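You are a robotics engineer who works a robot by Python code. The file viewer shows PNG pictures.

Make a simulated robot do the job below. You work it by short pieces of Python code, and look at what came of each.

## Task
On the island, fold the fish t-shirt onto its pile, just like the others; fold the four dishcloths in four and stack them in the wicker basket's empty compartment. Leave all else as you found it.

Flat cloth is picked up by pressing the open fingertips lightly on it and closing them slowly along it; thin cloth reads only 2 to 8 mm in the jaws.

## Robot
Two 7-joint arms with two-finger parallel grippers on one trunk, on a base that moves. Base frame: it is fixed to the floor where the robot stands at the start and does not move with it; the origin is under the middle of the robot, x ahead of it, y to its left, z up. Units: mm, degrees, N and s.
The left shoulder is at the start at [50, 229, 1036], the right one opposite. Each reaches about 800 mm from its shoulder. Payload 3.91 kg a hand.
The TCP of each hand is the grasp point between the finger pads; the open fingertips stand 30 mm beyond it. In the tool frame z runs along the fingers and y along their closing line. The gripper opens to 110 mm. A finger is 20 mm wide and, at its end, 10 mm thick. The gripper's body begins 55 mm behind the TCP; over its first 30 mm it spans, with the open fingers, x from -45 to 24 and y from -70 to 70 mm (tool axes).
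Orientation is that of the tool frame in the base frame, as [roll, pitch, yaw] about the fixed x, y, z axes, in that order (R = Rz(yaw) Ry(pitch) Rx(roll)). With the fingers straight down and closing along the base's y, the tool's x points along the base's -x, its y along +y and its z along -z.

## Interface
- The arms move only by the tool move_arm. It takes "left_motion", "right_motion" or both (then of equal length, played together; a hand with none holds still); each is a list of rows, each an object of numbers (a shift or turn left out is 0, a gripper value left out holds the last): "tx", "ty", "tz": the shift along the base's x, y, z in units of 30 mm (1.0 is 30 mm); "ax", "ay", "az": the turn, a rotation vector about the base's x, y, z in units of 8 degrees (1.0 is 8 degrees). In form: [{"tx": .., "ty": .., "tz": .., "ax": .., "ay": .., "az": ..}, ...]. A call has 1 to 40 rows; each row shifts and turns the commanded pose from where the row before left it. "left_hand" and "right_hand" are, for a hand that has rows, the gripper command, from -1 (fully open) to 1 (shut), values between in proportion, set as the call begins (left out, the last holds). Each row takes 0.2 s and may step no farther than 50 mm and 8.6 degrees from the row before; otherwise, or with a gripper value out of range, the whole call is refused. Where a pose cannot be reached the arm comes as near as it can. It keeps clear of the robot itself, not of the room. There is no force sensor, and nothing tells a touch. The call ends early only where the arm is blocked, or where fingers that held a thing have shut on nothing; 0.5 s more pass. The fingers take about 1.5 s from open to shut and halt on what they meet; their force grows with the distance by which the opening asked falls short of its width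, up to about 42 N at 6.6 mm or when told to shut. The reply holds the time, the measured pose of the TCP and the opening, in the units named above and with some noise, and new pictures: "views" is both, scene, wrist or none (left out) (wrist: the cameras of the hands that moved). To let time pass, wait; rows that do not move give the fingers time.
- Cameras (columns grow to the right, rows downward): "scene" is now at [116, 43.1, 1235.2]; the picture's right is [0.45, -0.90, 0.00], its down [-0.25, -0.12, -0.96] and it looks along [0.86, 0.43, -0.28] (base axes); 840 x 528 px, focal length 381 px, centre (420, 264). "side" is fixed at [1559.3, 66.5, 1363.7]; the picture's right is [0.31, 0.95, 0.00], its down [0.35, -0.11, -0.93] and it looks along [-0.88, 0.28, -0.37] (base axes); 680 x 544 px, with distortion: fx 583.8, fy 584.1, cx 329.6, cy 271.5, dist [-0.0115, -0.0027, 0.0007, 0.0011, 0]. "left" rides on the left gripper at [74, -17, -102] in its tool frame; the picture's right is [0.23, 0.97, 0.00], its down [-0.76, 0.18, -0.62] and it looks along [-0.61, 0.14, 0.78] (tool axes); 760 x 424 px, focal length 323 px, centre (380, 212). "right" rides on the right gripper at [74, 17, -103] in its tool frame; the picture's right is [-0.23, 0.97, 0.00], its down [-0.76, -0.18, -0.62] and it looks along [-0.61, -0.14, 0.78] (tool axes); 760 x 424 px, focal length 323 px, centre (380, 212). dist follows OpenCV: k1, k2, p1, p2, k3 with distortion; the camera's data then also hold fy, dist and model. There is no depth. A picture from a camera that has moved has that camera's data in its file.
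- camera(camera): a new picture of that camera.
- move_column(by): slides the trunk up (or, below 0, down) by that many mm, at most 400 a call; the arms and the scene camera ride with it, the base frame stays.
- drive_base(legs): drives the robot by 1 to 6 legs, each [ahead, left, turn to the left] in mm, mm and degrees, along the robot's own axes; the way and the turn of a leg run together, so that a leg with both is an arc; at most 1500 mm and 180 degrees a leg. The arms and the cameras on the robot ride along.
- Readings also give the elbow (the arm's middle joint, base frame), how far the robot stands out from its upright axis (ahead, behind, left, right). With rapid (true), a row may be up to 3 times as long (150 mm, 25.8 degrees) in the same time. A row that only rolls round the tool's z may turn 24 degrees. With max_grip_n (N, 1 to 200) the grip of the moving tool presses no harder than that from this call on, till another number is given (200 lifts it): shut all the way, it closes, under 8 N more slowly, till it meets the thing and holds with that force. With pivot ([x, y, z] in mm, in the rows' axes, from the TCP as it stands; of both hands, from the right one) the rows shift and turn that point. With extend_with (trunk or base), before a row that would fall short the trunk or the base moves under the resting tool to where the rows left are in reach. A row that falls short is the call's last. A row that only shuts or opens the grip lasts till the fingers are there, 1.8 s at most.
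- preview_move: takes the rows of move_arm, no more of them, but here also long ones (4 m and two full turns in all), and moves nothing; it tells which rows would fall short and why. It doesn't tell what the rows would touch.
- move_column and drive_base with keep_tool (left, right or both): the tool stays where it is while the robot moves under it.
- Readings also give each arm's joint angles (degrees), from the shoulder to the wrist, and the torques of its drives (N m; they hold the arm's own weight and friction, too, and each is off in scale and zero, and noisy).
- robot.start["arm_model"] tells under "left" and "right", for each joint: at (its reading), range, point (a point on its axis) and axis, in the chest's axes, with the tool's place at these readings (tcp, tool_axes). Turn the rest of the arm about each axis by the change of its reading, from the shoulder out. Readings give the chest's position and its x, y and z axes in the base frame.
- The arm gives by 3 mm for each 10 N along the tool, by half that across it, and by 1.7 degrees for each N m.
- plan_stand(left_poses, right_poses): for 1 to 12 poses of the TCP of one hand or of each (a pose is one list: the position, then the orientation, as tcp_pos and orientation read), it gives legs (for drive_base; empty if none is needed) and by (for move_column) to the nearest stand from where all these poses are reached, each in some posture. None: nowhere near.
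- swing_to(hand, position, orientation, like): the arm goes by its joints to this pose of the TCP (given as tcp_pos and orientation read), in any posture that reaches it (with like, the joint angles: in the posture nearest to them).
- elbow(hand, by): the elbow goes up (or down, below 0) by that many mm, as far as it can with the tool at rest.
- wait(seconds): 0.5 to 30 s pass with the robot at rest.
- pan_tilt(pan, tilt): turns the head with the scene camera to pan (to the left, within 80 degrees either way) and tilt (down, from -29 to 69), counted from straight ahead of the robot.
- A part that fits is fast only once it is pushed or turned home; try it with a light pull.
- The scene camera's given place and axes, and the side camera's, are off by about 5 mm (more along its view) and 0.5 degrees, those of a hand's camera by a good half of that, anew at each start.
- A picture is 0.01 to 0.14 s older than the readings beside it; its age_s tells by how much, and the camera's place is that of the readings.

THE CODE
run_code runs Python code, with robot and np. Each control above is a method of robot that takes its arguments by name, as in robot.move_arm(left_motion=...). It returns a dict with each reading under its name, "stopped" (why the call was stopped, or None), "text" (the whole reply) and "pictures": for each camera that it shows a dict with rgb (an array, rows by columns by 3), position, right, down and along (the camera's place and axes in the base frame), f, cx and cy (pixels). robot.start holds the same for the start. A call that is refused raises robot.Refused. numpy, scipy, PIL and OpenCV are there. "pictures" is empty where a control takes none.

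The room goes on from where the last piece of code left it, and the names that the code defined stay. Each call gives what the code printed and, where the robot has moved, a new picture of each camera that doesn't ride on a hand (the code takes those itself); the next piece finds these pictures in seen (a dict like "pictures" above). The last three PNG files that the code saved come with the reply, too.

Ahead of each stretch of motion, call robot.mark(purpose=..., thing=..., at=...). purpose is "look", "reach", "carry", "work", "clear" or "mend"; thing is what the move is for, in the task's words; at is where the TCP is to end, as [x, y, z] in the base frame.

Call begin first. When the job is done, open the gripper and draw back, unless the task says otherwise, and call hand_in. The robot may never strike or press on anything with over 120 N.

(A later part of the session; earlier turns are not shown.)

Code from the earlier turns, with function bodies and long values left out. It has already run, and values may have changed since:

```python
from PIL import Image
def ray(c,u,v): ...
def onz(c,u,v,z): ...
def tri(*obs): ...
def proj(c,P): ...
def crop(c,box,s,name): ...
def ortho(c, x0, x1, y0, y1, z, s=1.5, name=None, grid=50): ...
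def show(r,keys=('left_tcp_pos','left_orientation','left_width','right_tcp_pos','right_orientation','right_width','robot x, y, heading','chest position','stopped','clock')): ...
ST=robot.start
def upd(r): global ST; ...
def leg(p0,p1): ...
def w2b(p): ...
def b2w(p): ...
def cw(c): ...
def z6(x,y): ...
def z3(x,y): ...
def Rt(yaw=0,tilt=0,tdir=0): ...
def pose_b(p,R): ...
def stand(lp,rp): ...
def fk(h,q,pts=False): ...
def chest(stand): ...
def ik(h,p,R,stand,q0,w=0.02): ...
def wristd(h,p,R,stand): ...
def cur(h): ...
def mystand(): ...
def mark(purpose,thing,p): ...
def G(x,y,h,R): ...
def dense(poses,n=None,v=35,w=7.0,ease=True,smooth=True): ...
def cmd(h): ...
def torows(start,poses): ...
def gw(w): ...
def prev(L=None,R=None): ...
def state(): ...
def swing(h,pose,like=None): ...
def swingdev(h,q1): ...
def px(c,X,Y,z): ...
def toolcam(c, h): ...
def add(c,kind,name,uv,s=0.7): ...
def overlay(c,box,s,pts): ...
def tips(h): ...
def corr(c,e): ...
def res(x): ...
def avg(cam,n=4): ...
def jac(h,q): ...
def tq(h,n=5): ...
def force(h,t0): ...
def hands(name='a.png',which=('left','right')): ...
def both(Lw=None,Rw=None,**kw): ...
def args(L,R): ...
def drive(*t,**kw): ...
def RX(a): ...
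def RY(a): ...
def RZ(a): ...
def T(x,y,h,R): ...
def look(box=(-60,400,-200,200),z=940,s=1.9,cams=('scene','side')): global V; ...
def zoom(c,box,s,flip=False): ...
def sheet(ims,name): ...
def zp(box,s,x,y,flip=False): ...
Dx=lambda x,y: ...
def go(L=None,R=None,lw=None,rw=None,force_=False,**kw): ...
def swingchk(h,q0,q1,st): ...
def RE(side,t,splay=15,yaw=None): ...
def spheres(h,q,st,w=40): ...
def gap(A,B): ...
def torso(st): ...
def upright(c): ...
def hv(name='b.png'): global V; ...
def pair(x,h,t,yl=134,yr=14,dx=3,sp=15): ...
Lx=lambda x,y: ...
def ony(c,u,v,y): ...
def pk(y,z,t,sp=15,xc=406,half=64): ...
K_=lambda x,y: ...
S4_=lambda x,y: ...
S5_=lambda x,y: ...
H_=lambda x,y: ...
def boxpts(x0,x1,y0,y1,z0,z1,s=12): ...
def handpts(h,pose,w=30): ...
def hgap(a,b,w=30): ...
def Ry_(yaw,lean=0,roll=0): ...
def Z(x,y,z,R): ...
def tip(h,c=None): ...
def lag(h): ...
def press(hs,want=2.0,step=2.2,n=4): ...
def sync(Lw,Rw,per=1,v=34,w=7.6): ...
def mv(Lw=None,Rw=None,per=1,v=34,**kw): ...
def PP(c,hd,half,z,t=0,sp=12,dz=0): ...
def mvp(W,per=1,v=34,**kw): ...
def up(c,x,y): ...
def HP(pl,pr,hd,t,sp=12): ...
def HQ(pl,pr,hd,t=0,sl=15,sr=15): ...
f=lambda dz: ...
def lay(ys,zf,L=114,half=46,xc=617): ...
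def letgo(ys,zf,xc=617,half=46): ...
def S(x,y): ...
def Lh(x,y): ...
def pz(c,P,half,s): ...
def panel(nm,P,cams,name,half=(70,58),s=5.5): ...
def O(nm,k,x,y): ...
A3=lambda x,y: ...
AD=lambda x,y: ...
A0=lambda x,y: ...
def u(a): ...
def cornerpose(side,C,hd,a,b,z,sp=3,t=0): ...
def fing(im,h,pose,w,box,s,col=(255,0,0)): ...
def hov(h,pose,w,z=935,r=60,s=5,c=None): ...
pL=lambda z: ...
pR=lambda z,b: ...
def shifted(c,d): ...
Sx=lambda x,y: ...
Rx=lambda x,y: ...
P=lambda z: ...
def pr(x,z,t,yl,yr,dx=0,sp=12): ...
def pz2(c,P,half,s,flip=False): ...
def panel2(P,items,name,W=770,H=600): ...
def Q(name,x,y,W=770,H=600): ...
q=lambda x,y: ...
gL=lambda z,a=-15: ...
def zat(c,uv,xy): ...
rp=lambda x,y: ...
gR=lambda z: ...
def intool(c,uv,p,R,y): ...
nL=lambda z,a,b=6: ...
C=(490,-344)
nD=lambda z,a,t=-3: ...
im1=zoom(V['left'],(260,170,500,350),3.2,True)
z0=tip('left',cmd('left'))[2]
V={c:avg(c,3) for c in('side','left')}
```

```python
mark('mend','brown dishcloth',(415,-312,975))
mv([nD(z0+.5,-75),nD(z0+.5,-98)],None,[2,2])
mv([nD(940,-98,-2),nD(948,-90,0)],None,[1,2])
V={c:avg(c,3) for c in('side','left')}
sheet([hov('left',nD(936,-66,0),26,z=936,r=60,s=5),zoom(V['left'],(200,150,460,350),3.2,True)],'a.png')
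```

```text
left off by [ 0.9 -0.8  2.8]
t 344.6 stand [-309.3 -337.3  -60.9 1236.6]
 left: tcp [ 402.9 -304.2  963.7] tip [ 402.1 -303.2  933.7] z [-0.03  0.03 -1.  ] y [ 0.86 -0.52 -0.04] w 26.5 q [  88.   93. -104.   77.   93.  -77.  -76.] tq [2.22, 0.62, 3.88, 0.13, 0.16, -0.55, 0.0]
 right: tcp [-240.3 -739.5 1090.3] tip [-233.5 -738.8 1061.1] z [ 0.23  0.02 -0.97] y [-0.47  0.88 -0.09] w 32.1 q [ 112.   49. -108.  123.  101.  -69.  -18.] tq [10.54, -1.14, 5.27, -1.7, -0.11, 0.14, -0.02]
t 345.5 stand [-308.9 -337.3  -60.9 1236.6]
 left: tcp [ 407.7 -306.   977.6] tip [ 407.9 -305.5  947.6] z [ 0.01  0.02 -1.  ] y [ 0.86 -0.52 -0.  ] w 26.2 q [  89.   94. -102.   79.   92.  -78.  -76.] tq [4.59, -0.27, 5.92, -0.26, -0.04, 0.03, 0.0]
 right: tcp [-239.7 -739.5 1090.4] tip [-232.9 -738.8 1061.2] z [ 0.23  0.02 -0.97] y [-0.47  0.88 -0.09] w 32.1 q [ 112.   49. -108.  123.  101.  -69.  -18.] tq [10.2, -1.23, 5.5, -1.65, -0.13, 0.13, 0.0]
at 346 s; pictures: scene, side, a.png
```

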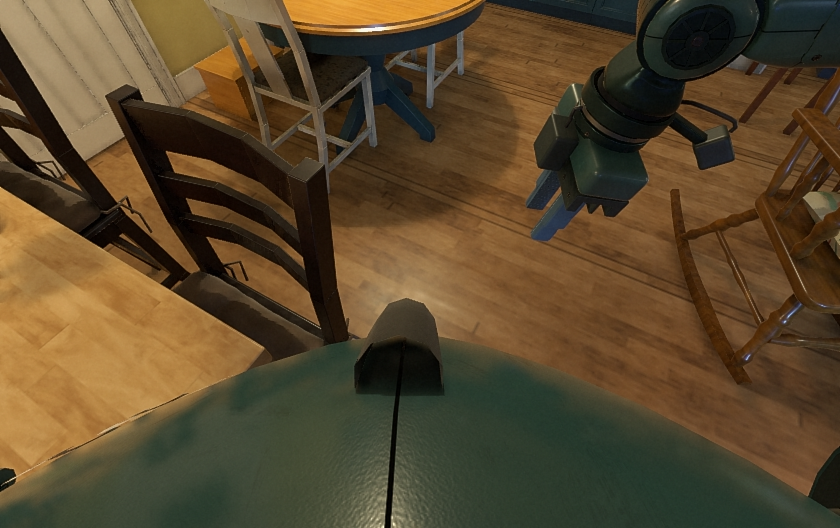

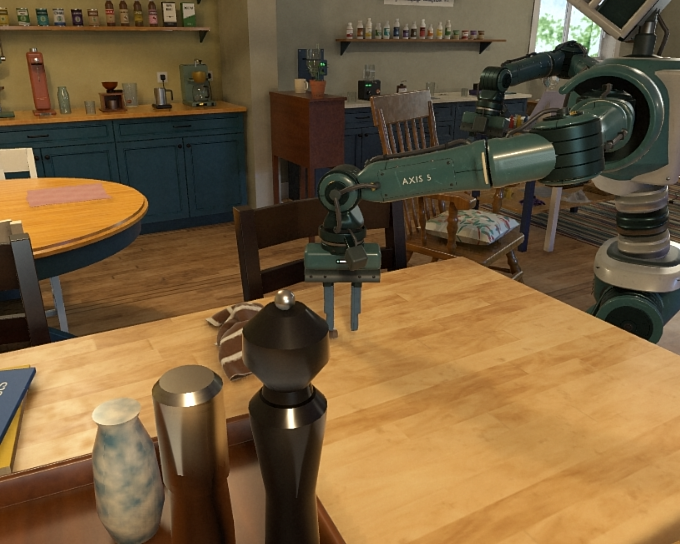

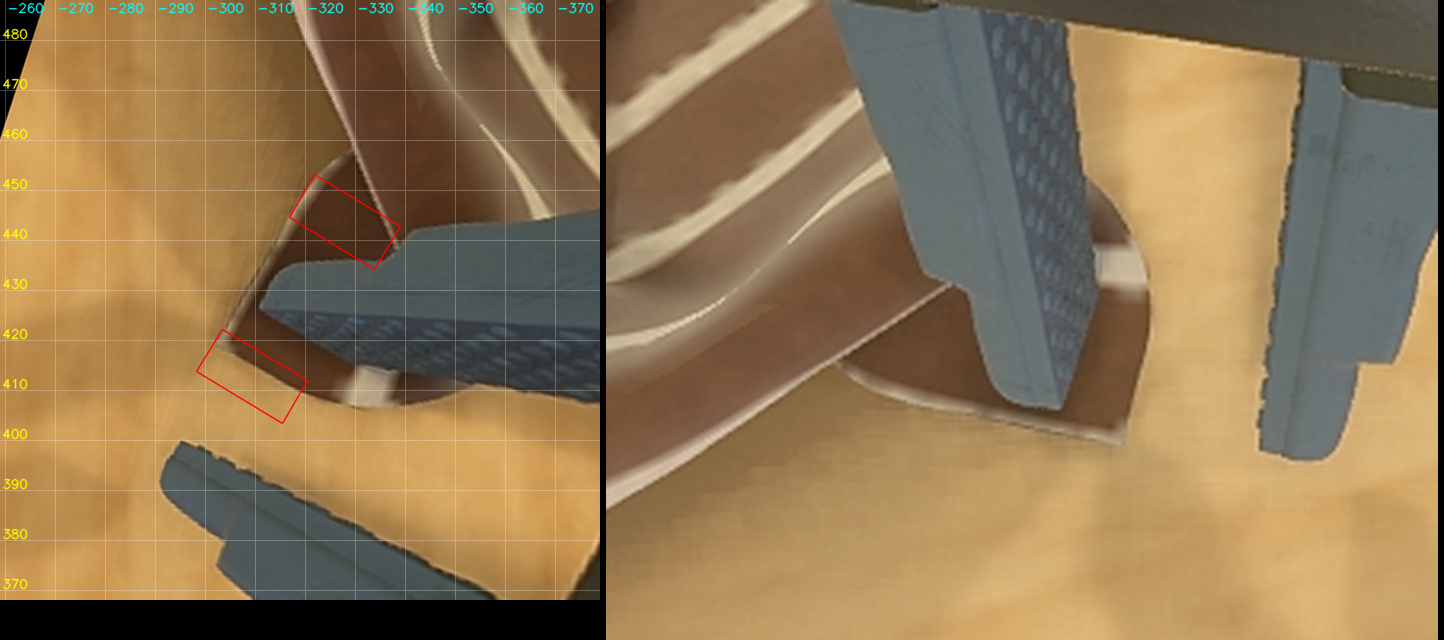

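```python
nE=lambda z,a,b=5:cornerpose('left',(419,-302),-31,a,b,z,-2,.5)
mark('reach','brown dishcloth',(431,-315,962))
mv([nE(939,1,8),nE(937.5,17.5),nE(932,17.5)],None,[2,2,2])
press(['left'],2.2,2)
V={c:avg(c,2) for c in('left',)}
sheet([zoom(V['left'],(240,150,480,350),3.4,True)],'a.png')
```

```text
t 347.0 stand [-309.1 -337.4  -60.9 1236.6]
 left: tcp [ 431.5 -315.7  962.8] tip [ 432.1 -315.   932.8] z [ 0.02  0.02 -1.  ] y [ 0.86 -0.52  0.01] w 26.2 q [  87.   89. -104.   71.   94.  -74.  -79.] tq [4.22, 0.91, 5.17, -0.11, -0.12, 0.02, 0.02]
 right: tcp [-239.9 -739.5 1090.3] tip [-233.2 -738.8 1061.1] z [ 0.23  0.02 -0.97] y [-0.47  0.88 -0.09] w 32.1 q [ 112.   49. -108.  123.  101.  -69.  -18.] tq [10.19, -1.35, 5.58, -1.61, -0.11, 0.11, -0.03]
press {'left': (2.6, np.float64(932.6))}
at 347 s; pictures: scene, side, a.png
```

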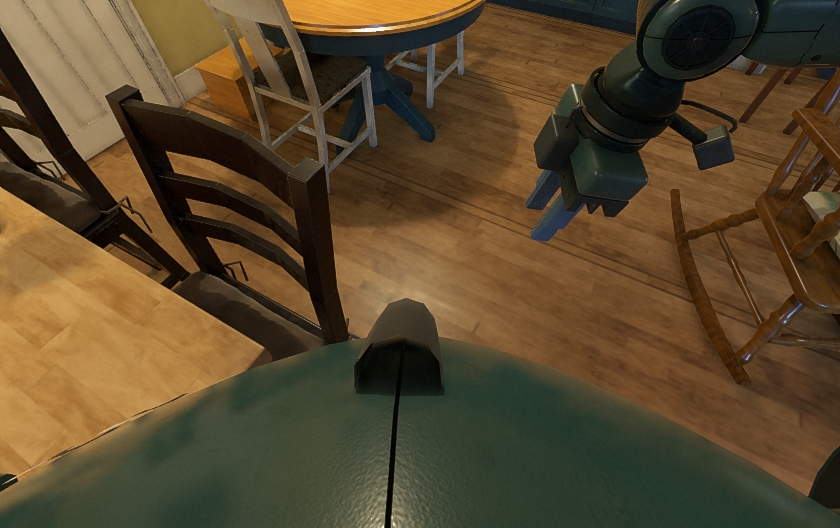

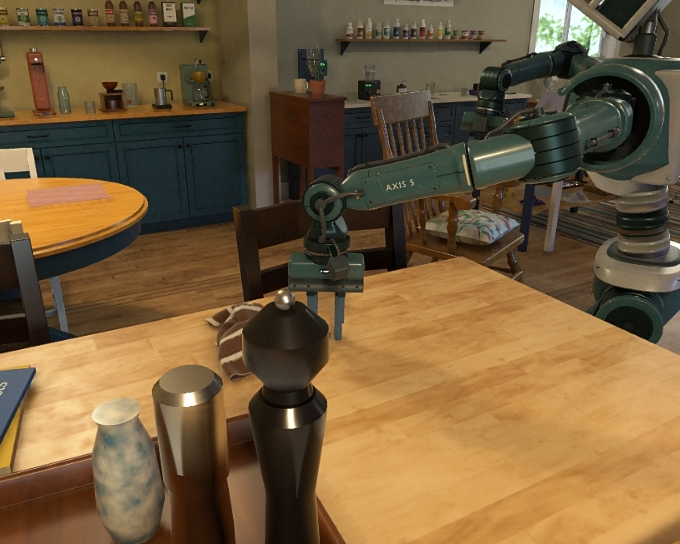

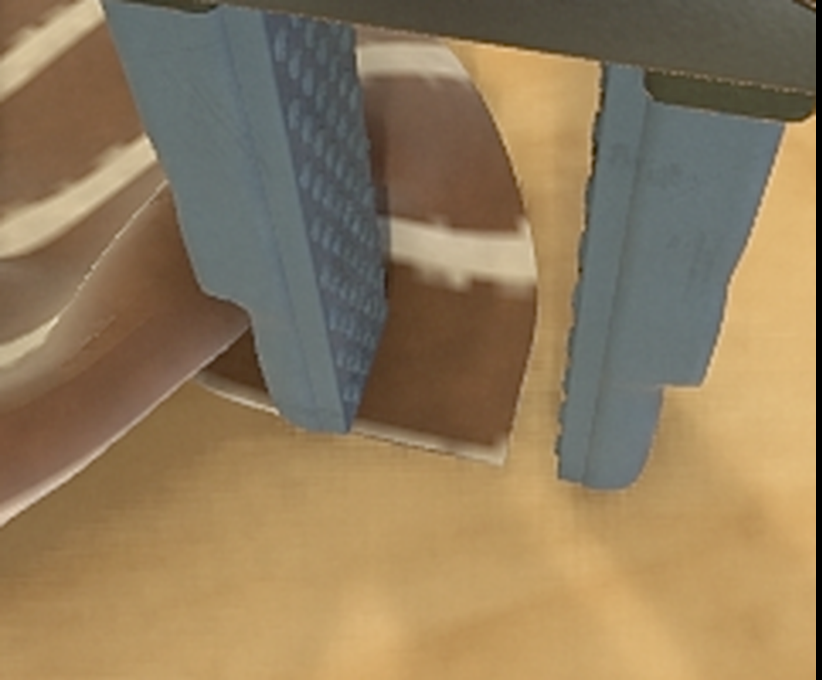

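```python
mark('work','brown dishcloth',(431,-315,960))
go([cornerpose('left',(419,-302),-31,17.5,5,929.3,-2,2.0)],quiet=True)
go(lw=0)
V={c:avg(c,2) for c in('left',)}
sheet([zoom(V['left'],(240,150,480,350),3.4,True)],'a.png')
```

```text
left off by [0.5 0.1 3.9]
t 349.0 stand [-309.6 -337.3  -60.9 1236.5]
 left: tcp [ 430.5 -315.6  963.2] tip [ 432.  -315.5  933.2] z [ 0.05  0.   -1.  ] y [ 0.86 -0.51  0.04] w 5.9 q [  87.   90. -103.   73.   93.  -72.  -78.] tq [3.25, 0.38, 3.69, 0.59, 0.24, 0.04, -0.01]
 right: tcp [-240.5 -739.4 1090.3] tip [-233.7 -738.7 1061.1] z [ 0.23  0.02 -0.97] y [-0.47  0.88 -0.09] w 32.1 q [ 112.   49. -108.  123.  101.  -69.  -18.] tq [10.22, -1.13, 5.42, -1.52, -0.12, 0.13, -0.03]
at 349 s; pictures: scene, side, a.png
```

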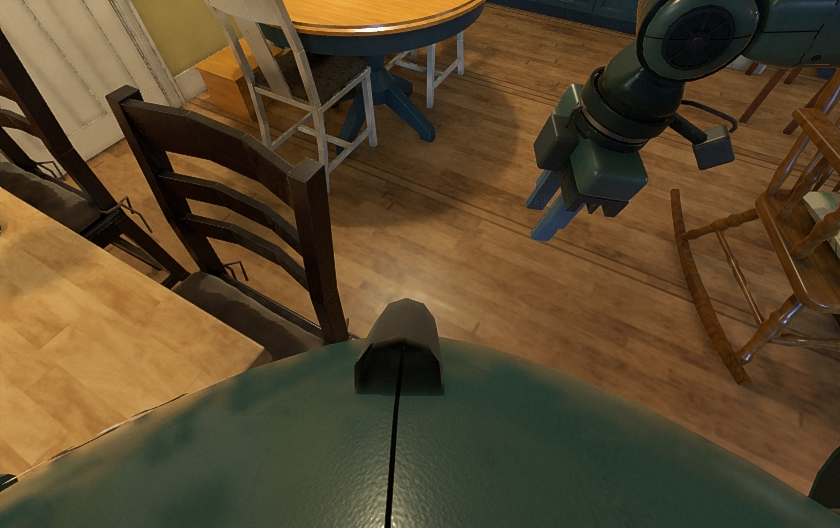

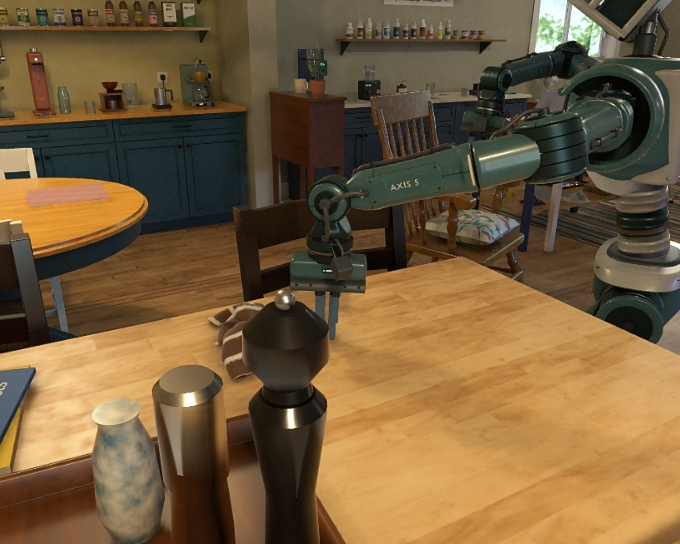

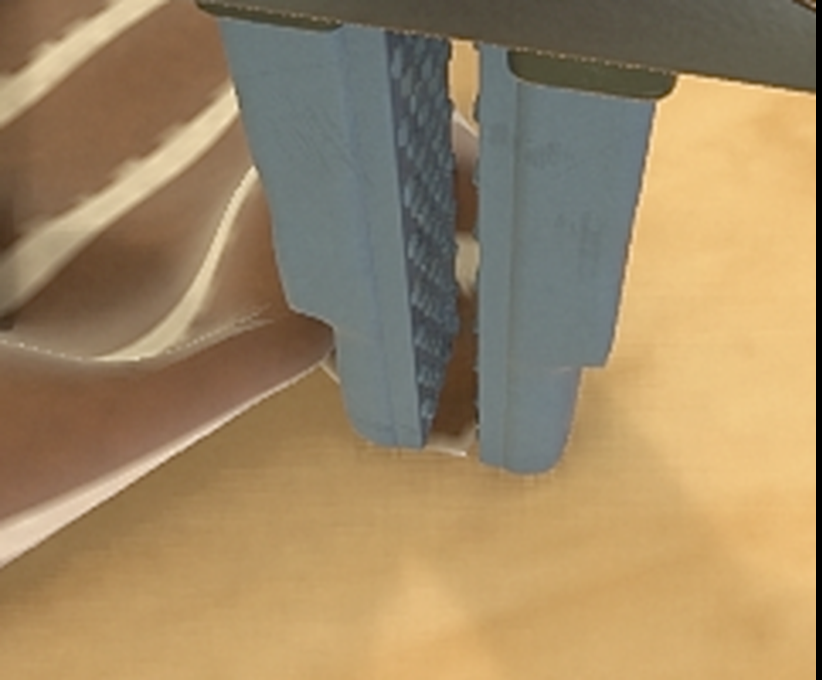

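```python
go([cornerpose('left',(419,-302),-31,14,5,938,-2,2.0),cornerpose('left',(419,-302),-31,8,5,948,-2,2.0)])
V={c:avg(c,2) for c in('left',)}
sheet([zoom(V['left'],(240,150,480,350),3.4,True),hov('left',nE(936,17.5),26,z=936,r=60,s=5)],'a.png')
```

```text
t 350.0 stand [-308.7 -337.4  -60.9 1236.6]
 left: tcp [ 422.1 -309.7  978.2] tip [ 423.6 -309.3  948.2] z [ 0.05  0.01 -1.  ] y [ 0.86 -0.52  0.04] w 2.1 q [  88.   93. -101.   77.   91.  -76.  -76.] tq [4.87, 0.01, 5.93, -0.31, 0.0, 0.0, 0.02]
 right: tcp [-239.8 -739.6 1090.4] tip [-233.  -738.8 1061.2] z [ 0.23  0.02 -0.97] y [-0.47  0.88 -0.09] w 32.1 q [ 112.   49. -108.  123.  101.  -69.  -18.] tq [10.42, -1.18, 5.46, -1.5, -0.14, 0.15, -0.06]
at 350 s; pictures: scene, side, a.png
```

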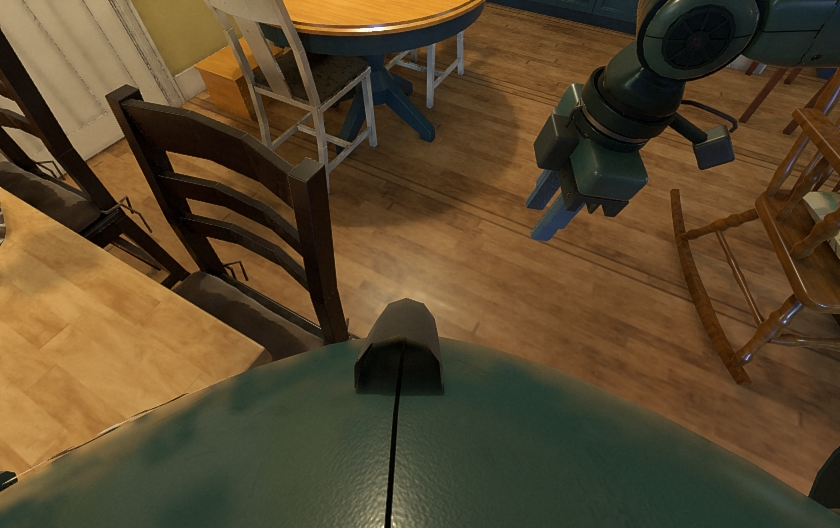

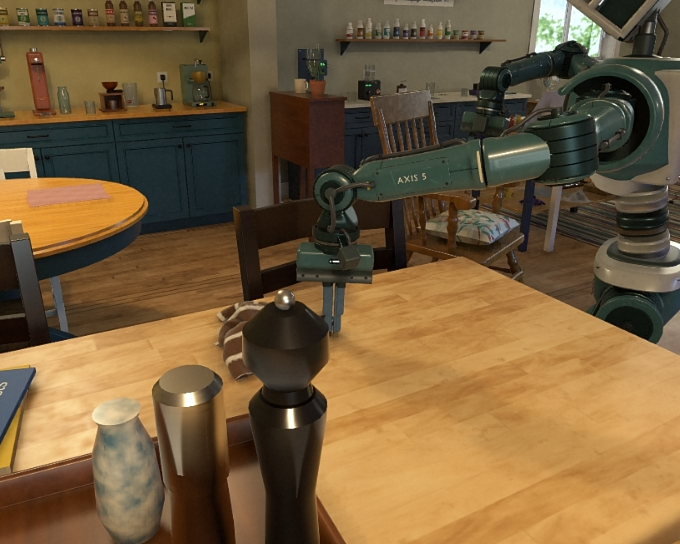

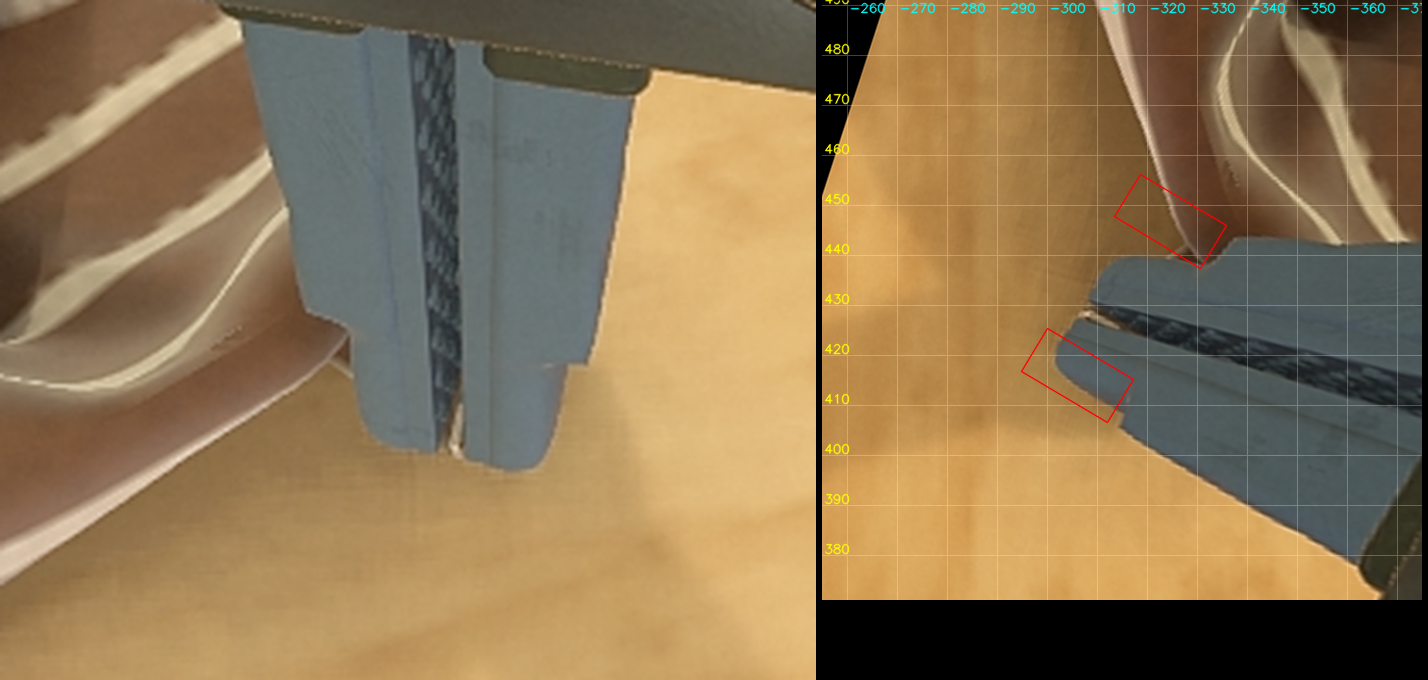

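```python
print(mystand());state()
mark('carry','brown dishcloth',(205,-205,1000))
Lw=[Z(340,-268,962,RZ(-22)@RE('left',6,2)),Z(205,-208,972,RZ(-5)@RE('left',8,6))]
L_,_=sync(Lw,None,[4,6]);prev(L_)
print(ik('left',*Lw[-1],mystand(),ST['left_joint angles']),wristd('left',*Lw[-1],mystand()),wristd('left',*Lw[-1],(-309,-337,8,1236)))
```

```text
(np.float64(-308.7), np.float64(-337.4), -60.9, np.float64(1236.6))
 left: tcp [ 422.1 -309.7  978.2] tip [ 423.6 -309.3  948.2] z [ 0.05  0.01 -1.  ] y [ 0.86 -0.52  0.04] w 2.1 q [  88.   93. -101.   77.   91.  -76.  -76.] tq [4.87, 0.01, 5.93, -0.31, 0.0, 0.0, 0.02]
 right: tcp [-239.8 -739.6 1090.4] tip [-233.  -738.8 1061.2] z [ 0.23  0.02 -0.97] y [-0.47  0.88 -0.09] w 32.1 q [ 112.   49. -108.  123.  101.  -69.  -18.] tq [10.42, -1.18, 5.46, -1.5, -0.14, 0.15, -0.06]
PREVIEW every row is in reach
(array([  87.,  143., -100.,  133.,   82.,  -70.,  -44.]), 0.0, array([ -24.,   35., 1244.])) 279 477
at 350 s; pictures: scene, side
```

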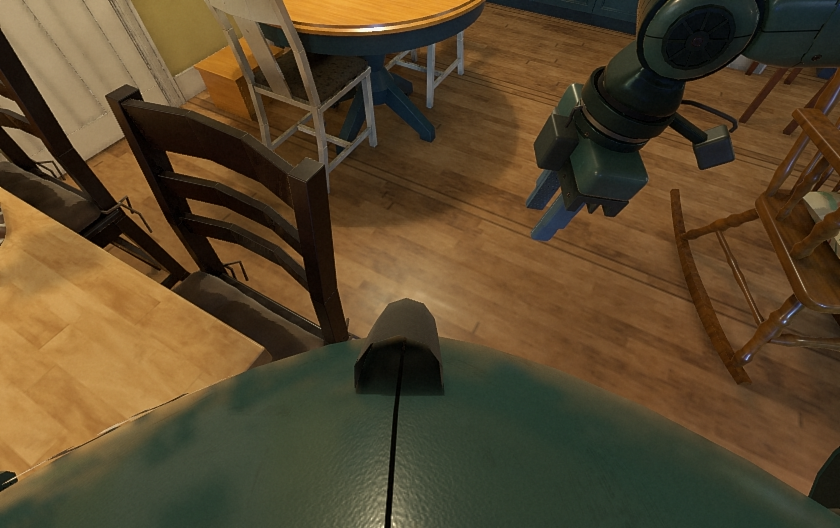

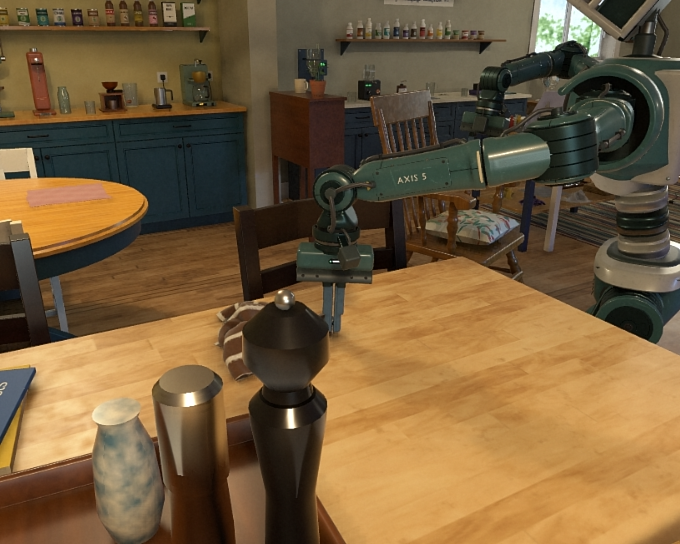

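```python
mark('carry','brown dishcloth',(232,-222,1000))
mv([Z(345,-272,962,RZ(-22)@RE('left',6,2)),Z(236,-226,970,RZ(-8)@RE('left',8,6))],None,[4,5])
mark('reach','brown dishcloth',(90,-400,1090))
drive((-309,-337,8),keep_tool='left');state()
hv()
Image.fromarray(np.hstack([ortho(V[c],150,600,-500,-120,938,1.6,None,50) for c in('scene','side')])).save('a.png')
```

```text
t 352.3 stand [-308.9 -337.4  -60.9 1235.2]
 left: tcp [ 232.4 -222.1 1000. ] tip [ 236.1 -226.   970.5] z [ 0.12 -0.13 -0.98] y [ 0.98 -0.14  0.14] w 2.1 q [  93.  137. -101.  127.   82.  -74.  -46.] tq [-3.75, -0.76, 5.54, 0.63, -0.09, 0.19, 0.08]
 right: tcp [-239.9 -739.4 1090.3] tip [-233.2 -738.7 1061.1] z [ 0.23  0.02 -0.97] y [-0.47  0.88 -0.09] w 32.1 q [ 113.   49. -108.  123.  101.  -69.  -18.] tq [10.67, -0.72, 5.56, -1.56, -0.13, 0.18, -0.05]
stand (np.float64(-310.9), np.float64(-337.9), 7.6, np.float64(1236.0)) None None
 left: tcp [ 234.4 -226.3 1000.2] tip [ 238.  -230.   970.6] z [ 0.12 -0.12 -0.99] y [ 0.98 -0.15  0.14] w 2.1 q [ 90.  17. -99.  73.  92. -71. -50.] tq [14.55, -0.45, 6.07, -0.42, 0.05, 0.14, 0.05]
 right: tcp [  88.2 -422.3 1090.4] tip [  90.  -415.8 1061.2] z [ 0.06  0.22 -0.97] y [-0.99 -0.11 -0.09] w 32.1 q [ 113.   49. -108.  123.  101.  -69.  -18.] tq [10.23, -0.95, 5.51, -1.6, -0.11, 0.16, -0.06]
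at 362 s; pictures: scene, side, b.png, a.png
```

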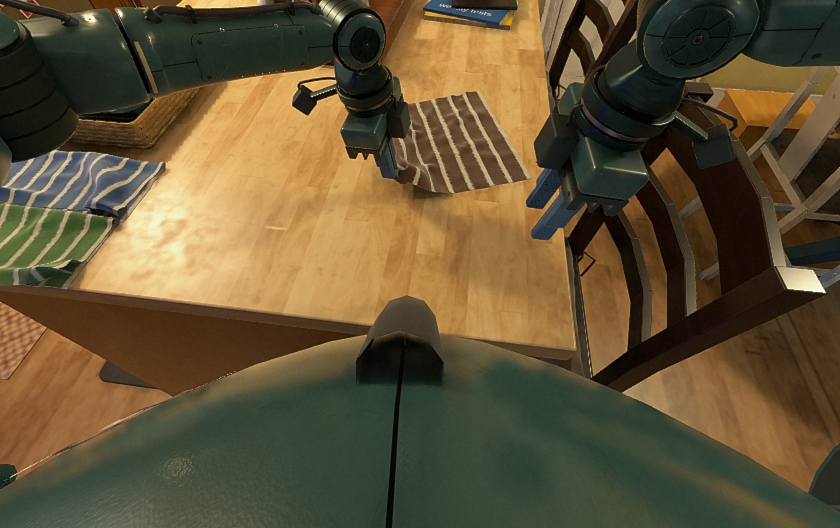

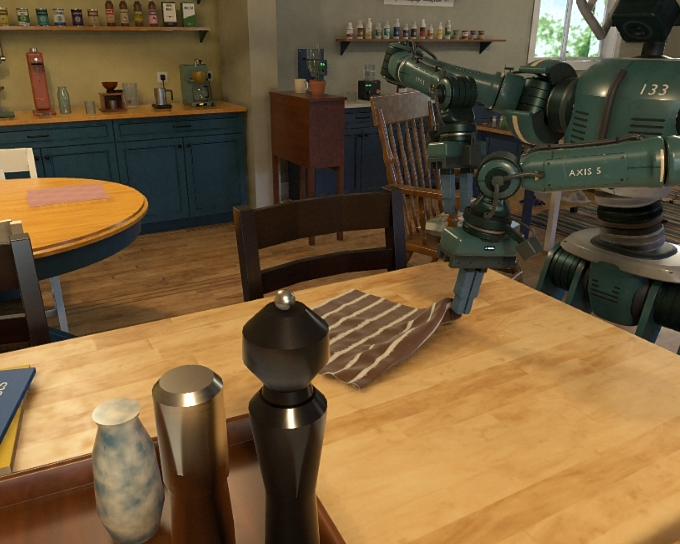

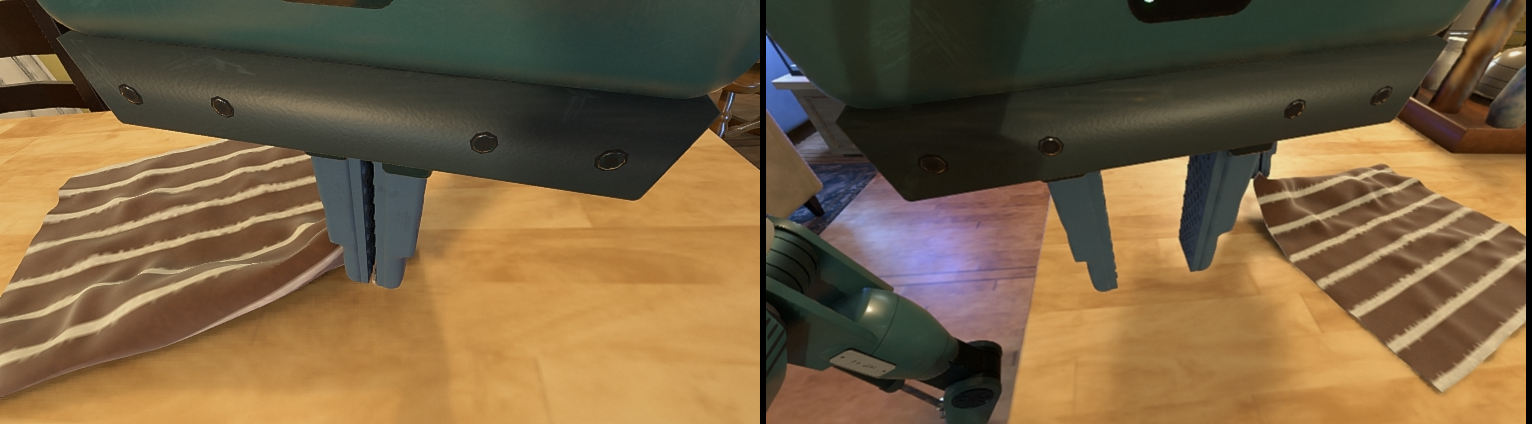

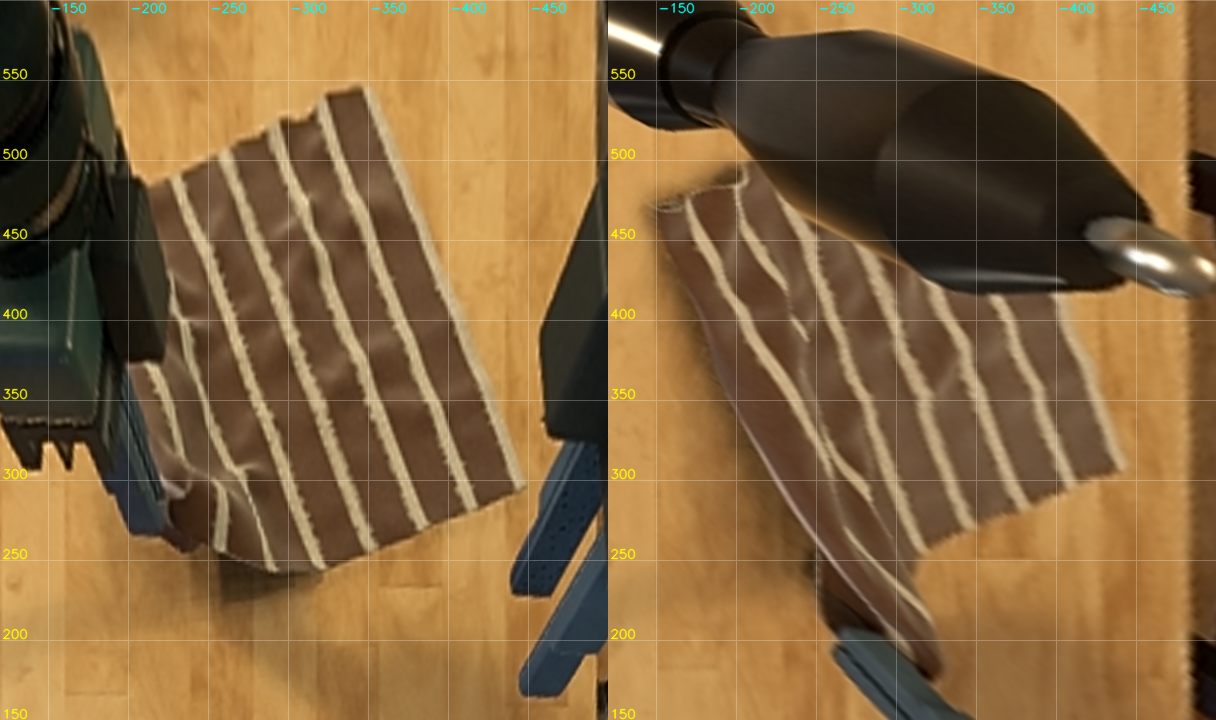

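```python
nR=lambda z,C=(299,-445),a=21,b=11:cornerpose('right',C,21,a,b,z,1,.7)
mark('reach','brown dishcloth',(315,-427,1010))
L_,R_=sync(None,[Z(230,-425,1040,RZ(16)@RE('right',3,5)),nR(982)],[4,4]);print([hgap(cmd('left'),b) for b in R_])
go(None,R_,rw=29)
V={c:avg(c,3) for c in('scene','right')}
sheet([hov('right',nR(935),29,z=935.5,r=60,s=5),upright(V['right'])],'a.png')
```

```text
[135, 127, 119, 111, 104, 103, 105, 106, 109]
t 364.9 stand [-310.9 -338.     7.6 1236.2]
 left: tcp [ 234.4 -226.3 1000.1] tip [ 238.  -230.   970.5] z [ 0.12 -0.12 -0.99] y [ 0.98 -0.15  0.14] w 2.1 q [ 90.  17. -99.  73.  92. -71. -50.] tq [14.95, 0.08, 6.0, -0.03, 0.0, 0.14, 0.06]
 right: tcp [ 314.1 -427.5 1012.4] tip [ 314.2 -426.9  982.4] z [ 0.    0.02 -1.  ] y [-0.93 -0.36 -0.01] w 29.2 q [  95.   20. -109.   54.  105.  -78.  -71.] tq [17.08, -0.37, 4.7, -1.84, -0.12, -0.14, 0.01]
at 365 s; pictures: scene, side, a.png
```

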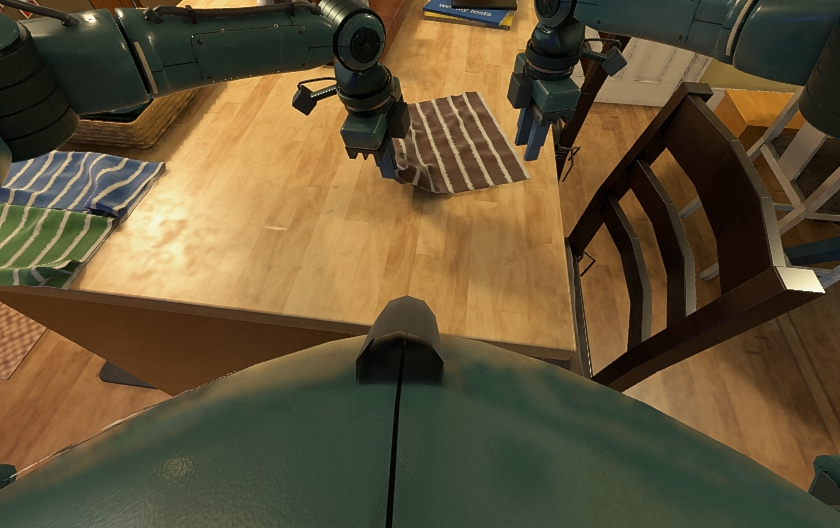

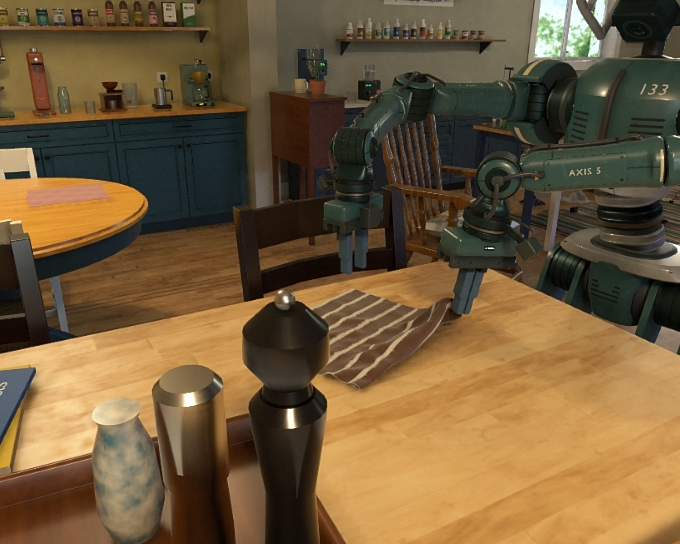

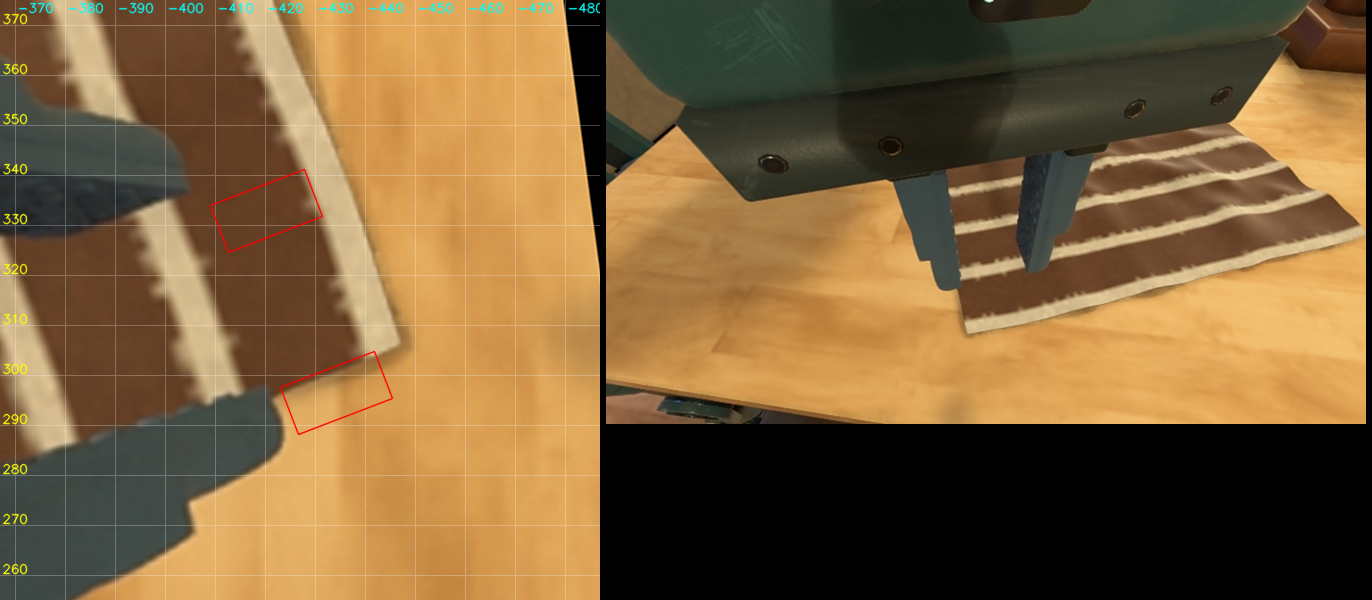

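```python
C2=(306,-447.5)
mark('reach','brown dishcloth',(321,-430,963))
mv(None,[nR(948,C2,20.5),nR(933,C2,20.5)],[2,3])
press(['right'],2.2,2)
mark('work','brown dishcloth',(321,-430,963))
go(rw=0)
V={c:avg(c,2) for c in('right',)}
sheet([zoom(V['right'],(290,180,510,330),4,True)],'a.png')
```

```text
right off by [-0.6  0.1  2.5]
t 366.1 stand [-311.1 -337.9    7.6 1236.3]
 left: tcp [ 234.3 -226.2 1000.3] tip [ 238.  -229.9  970.7] z [ 0.12 -0.12 -0.99] y [ 0.98 -0.15  0.14] w 2.1 q [ 90.  17. -99.  73.  92. -71. -50.] tq [14.79, -0.03, 6.14, -0.19, -0.01, 0.15, 0.04]
 right: tcp [ 320.5 -430.4  965.5] tip [ 320.6 -429.8  935.5] z [ 0.    0.02 -1.  ] y [-0.94 -0.35 -0.01] w 29.2 q [  89.   18. -108.   49.  103.  -75.  -74.] tq [15.41, -0.06, 4.15, -1.7, -0.23, 0.04, 0.02]
press {'right': (2.5, np.float64(935.5))}
   right off by [-0.5  0.2  2.4]
t 367.9 stand [-311.1 -338.     7.6 1236.3]
 left: tcp [ 234.3 -226.3 1000.3] tip [ 237.9 -230.   970.7] z [ 0.12 -0.12 -0.99] y [ 0.98 -0.15  0.14] w 2.1 q [ 90.  17. -99.  73.  92. -71. -50.] tq [15.01, 0.06, 6.02, -0.11, 0.0, 0.15, 0.04]
 right: tcp [ 320.5 -430.3  965.4] tip [ 320.8 -429.6  935.4] z [ 0.01  0.02 -1.  ] y [-0.93 -0.36 -0.02] w 2.3 q [  89.   18. -108.   50.  102.  -74.  -74.] tq [15.23, 0.39, 3.8, -1.15, -0.07, -0.06, -0.05]
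at 368 s; pictures: scene, side, a.png
```

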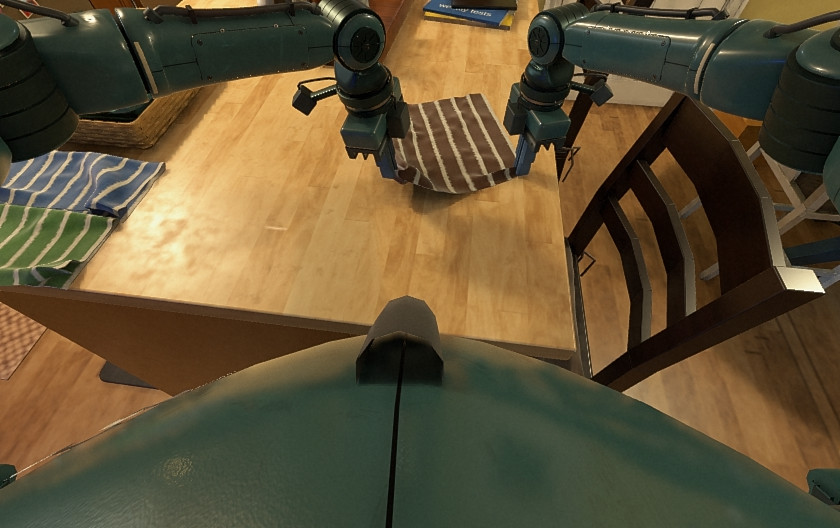

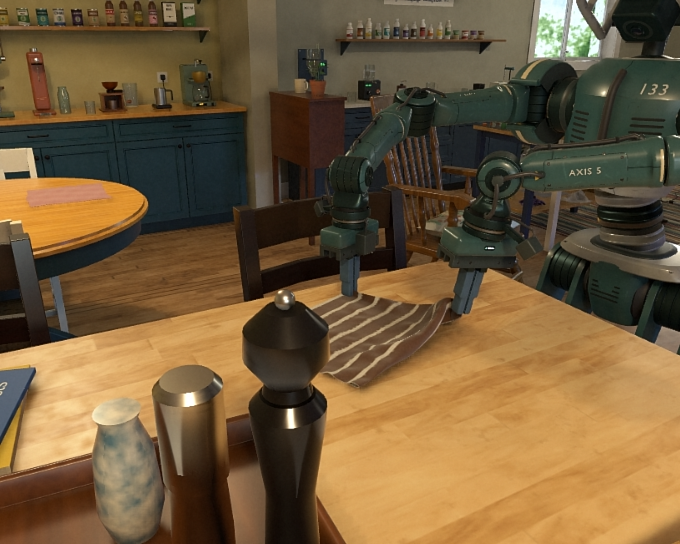

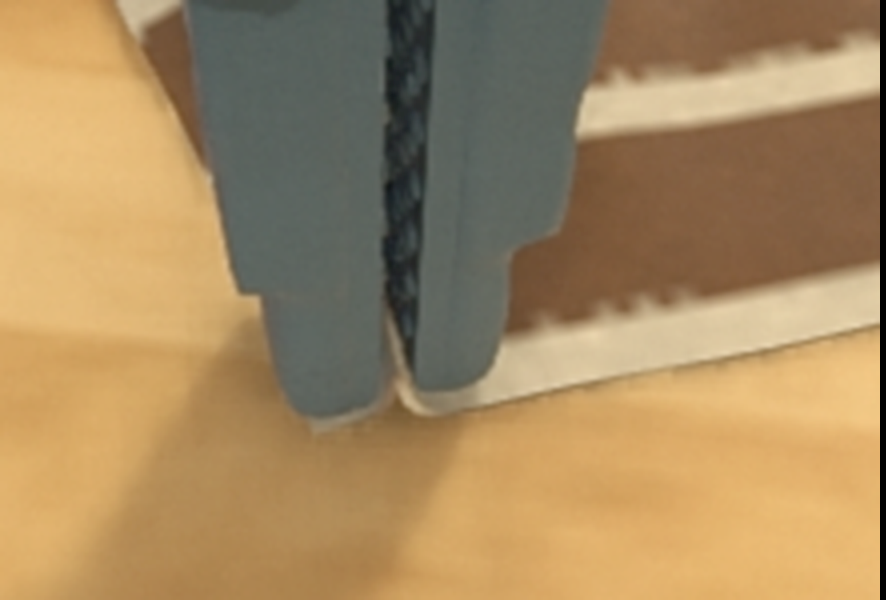

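```python
mark('work','brown dishcloth',(25,-147,1305))
W=[(Z(228,-215,1030,RZ(0)@RE('left',8,9)),Z(285,-432,1000,RZ(15)@RE('right',3,6))),
   (Z(160,-185,1160,RZ(3)@RE('left',8,11)),Z(185,-420,1130,RZ(7)@RE('right',7,10))),
   PP((30,-277),0,123,1262,10,12,14)]
L_,R_=sync([a for a,b in W],[b for a,b in W],[3,4,5]);print([round(np.linalg.norm(tip('left',a)-tip('right',b))) for a,b in zip(L_,R_)])
go(L_,R_)
hv()
```

```text
[222, 224, 226, 229, 231, 234, 236, 238, 240, 242, 244, 245, 247, 248]
t 371.2 stand [-311.  -337.9    7.6 1236.2]
 left: tcp [  24.1 -148.9 1304.9] tip [  29.1 -155.3 1276. ] z [ 0.17 -0.21 -0.96] y [0.99 0.   0.17] w 2.1 q [122.  47. -78. 111. 122. -98. -26.] tq [9.44, -0.52, 4.79, -2.78, -0.33, -0.52, 0.08]
 right: tcp [  23.9 -405.5 1278. ] tip [  29.1 -399.1 1249.2] z [ 0.17  0.21 -0.96] y [-0.98 -0.   -0.18] w 2.3 q [136.  45. -93. 121. 124. -85.  -5.] tq [7.69, -1.04, 3.91, -4.21, -0.25, -0.81, -0.07]
at 371 s; pictures: scene, side, b.png
```

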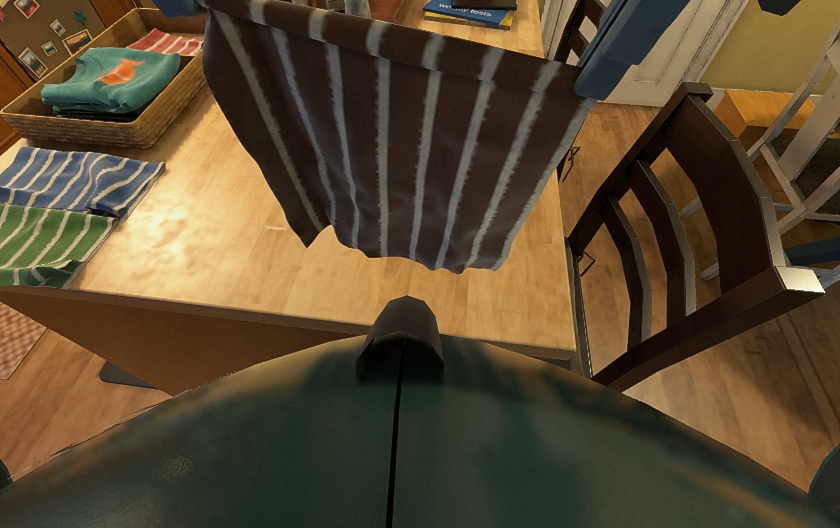

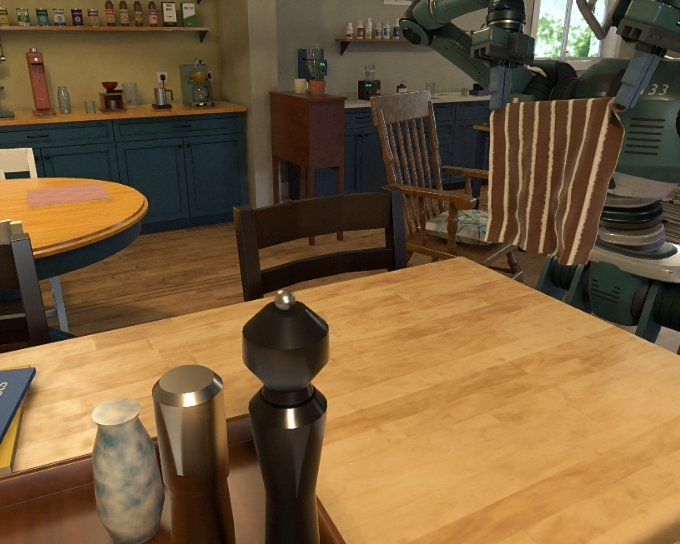

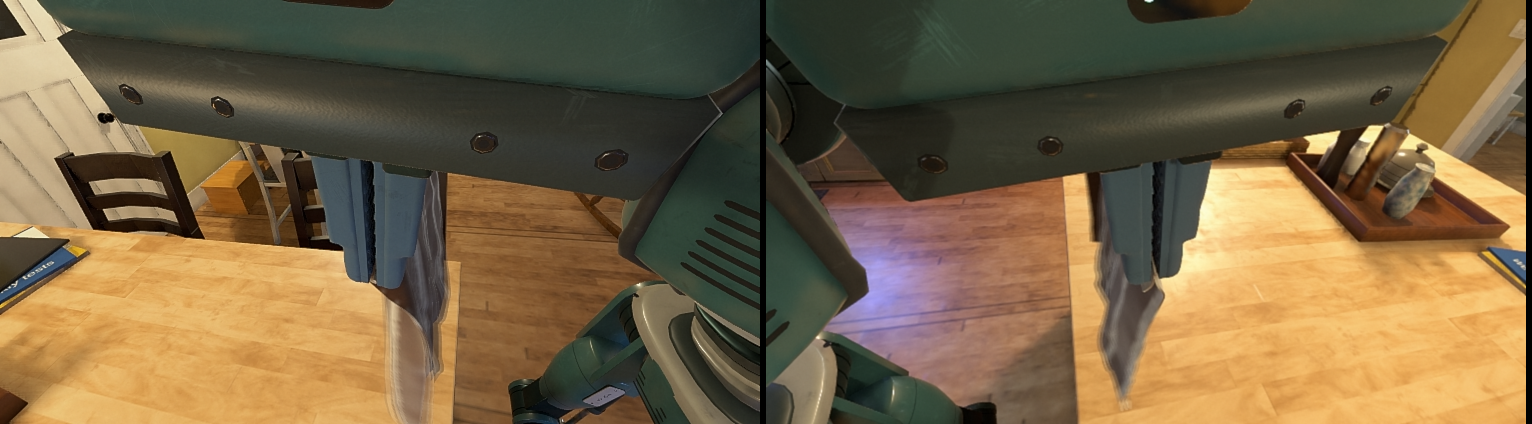

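```python
yc=-275
def pb(x,z,t,dx=0,dz=0,half=121): return HP((x+dx,yc+half,z+dz),(x-dx,yc-half,z-dz),0,t,12)
mark('work','brown dishcloth',(240,yc+127,1085))
W=[pb(-18,1225,8,0,14),pb(-38,1165,4,0,14),pb(8,1116,3,2,13),pb(110,1066,3,5,11),pb(235,1048,4,8,8)]
mvp(W,[3,3,3,4,6])
hv()
Image.fromarray(np.hstack([ortho(V[c],-20,300,-450,-100,935,1.7,None,20) for c in('scene','left','right')])).save('a.png')
```

```text
t 375.8 stand [-310.9 -338.1    7.6 1235.8]
 left: tcp [ 240.7 -149.3 1084.1] tip [ 242.6 -155.7 1054.9] z [ 0.06 -0.21 -0.97] y [ 1.   -0.01  0.06] w 2.1 q [ 95.  27. -92.  71. 102. -82. -55.] tq [15.39, 2.44, 5.45, -1.05, -0.6, -0.16, 0.07]
 right: tcp [ 225.4 -401.2 1069.3] tip [ 227.4 -394.8 1040. ] z [ 0.07  0.21 -0.98] y [-1.    0.   -0.07] w 2.3 q [ 106.   35. -109.   90.  106.  -68.  -32.] tq [13.21, 0.61, 5.03, -2.37, -0.43, -0.71, -0.06]
at 376 s; pictures: scene, side, b.png, a.png
```

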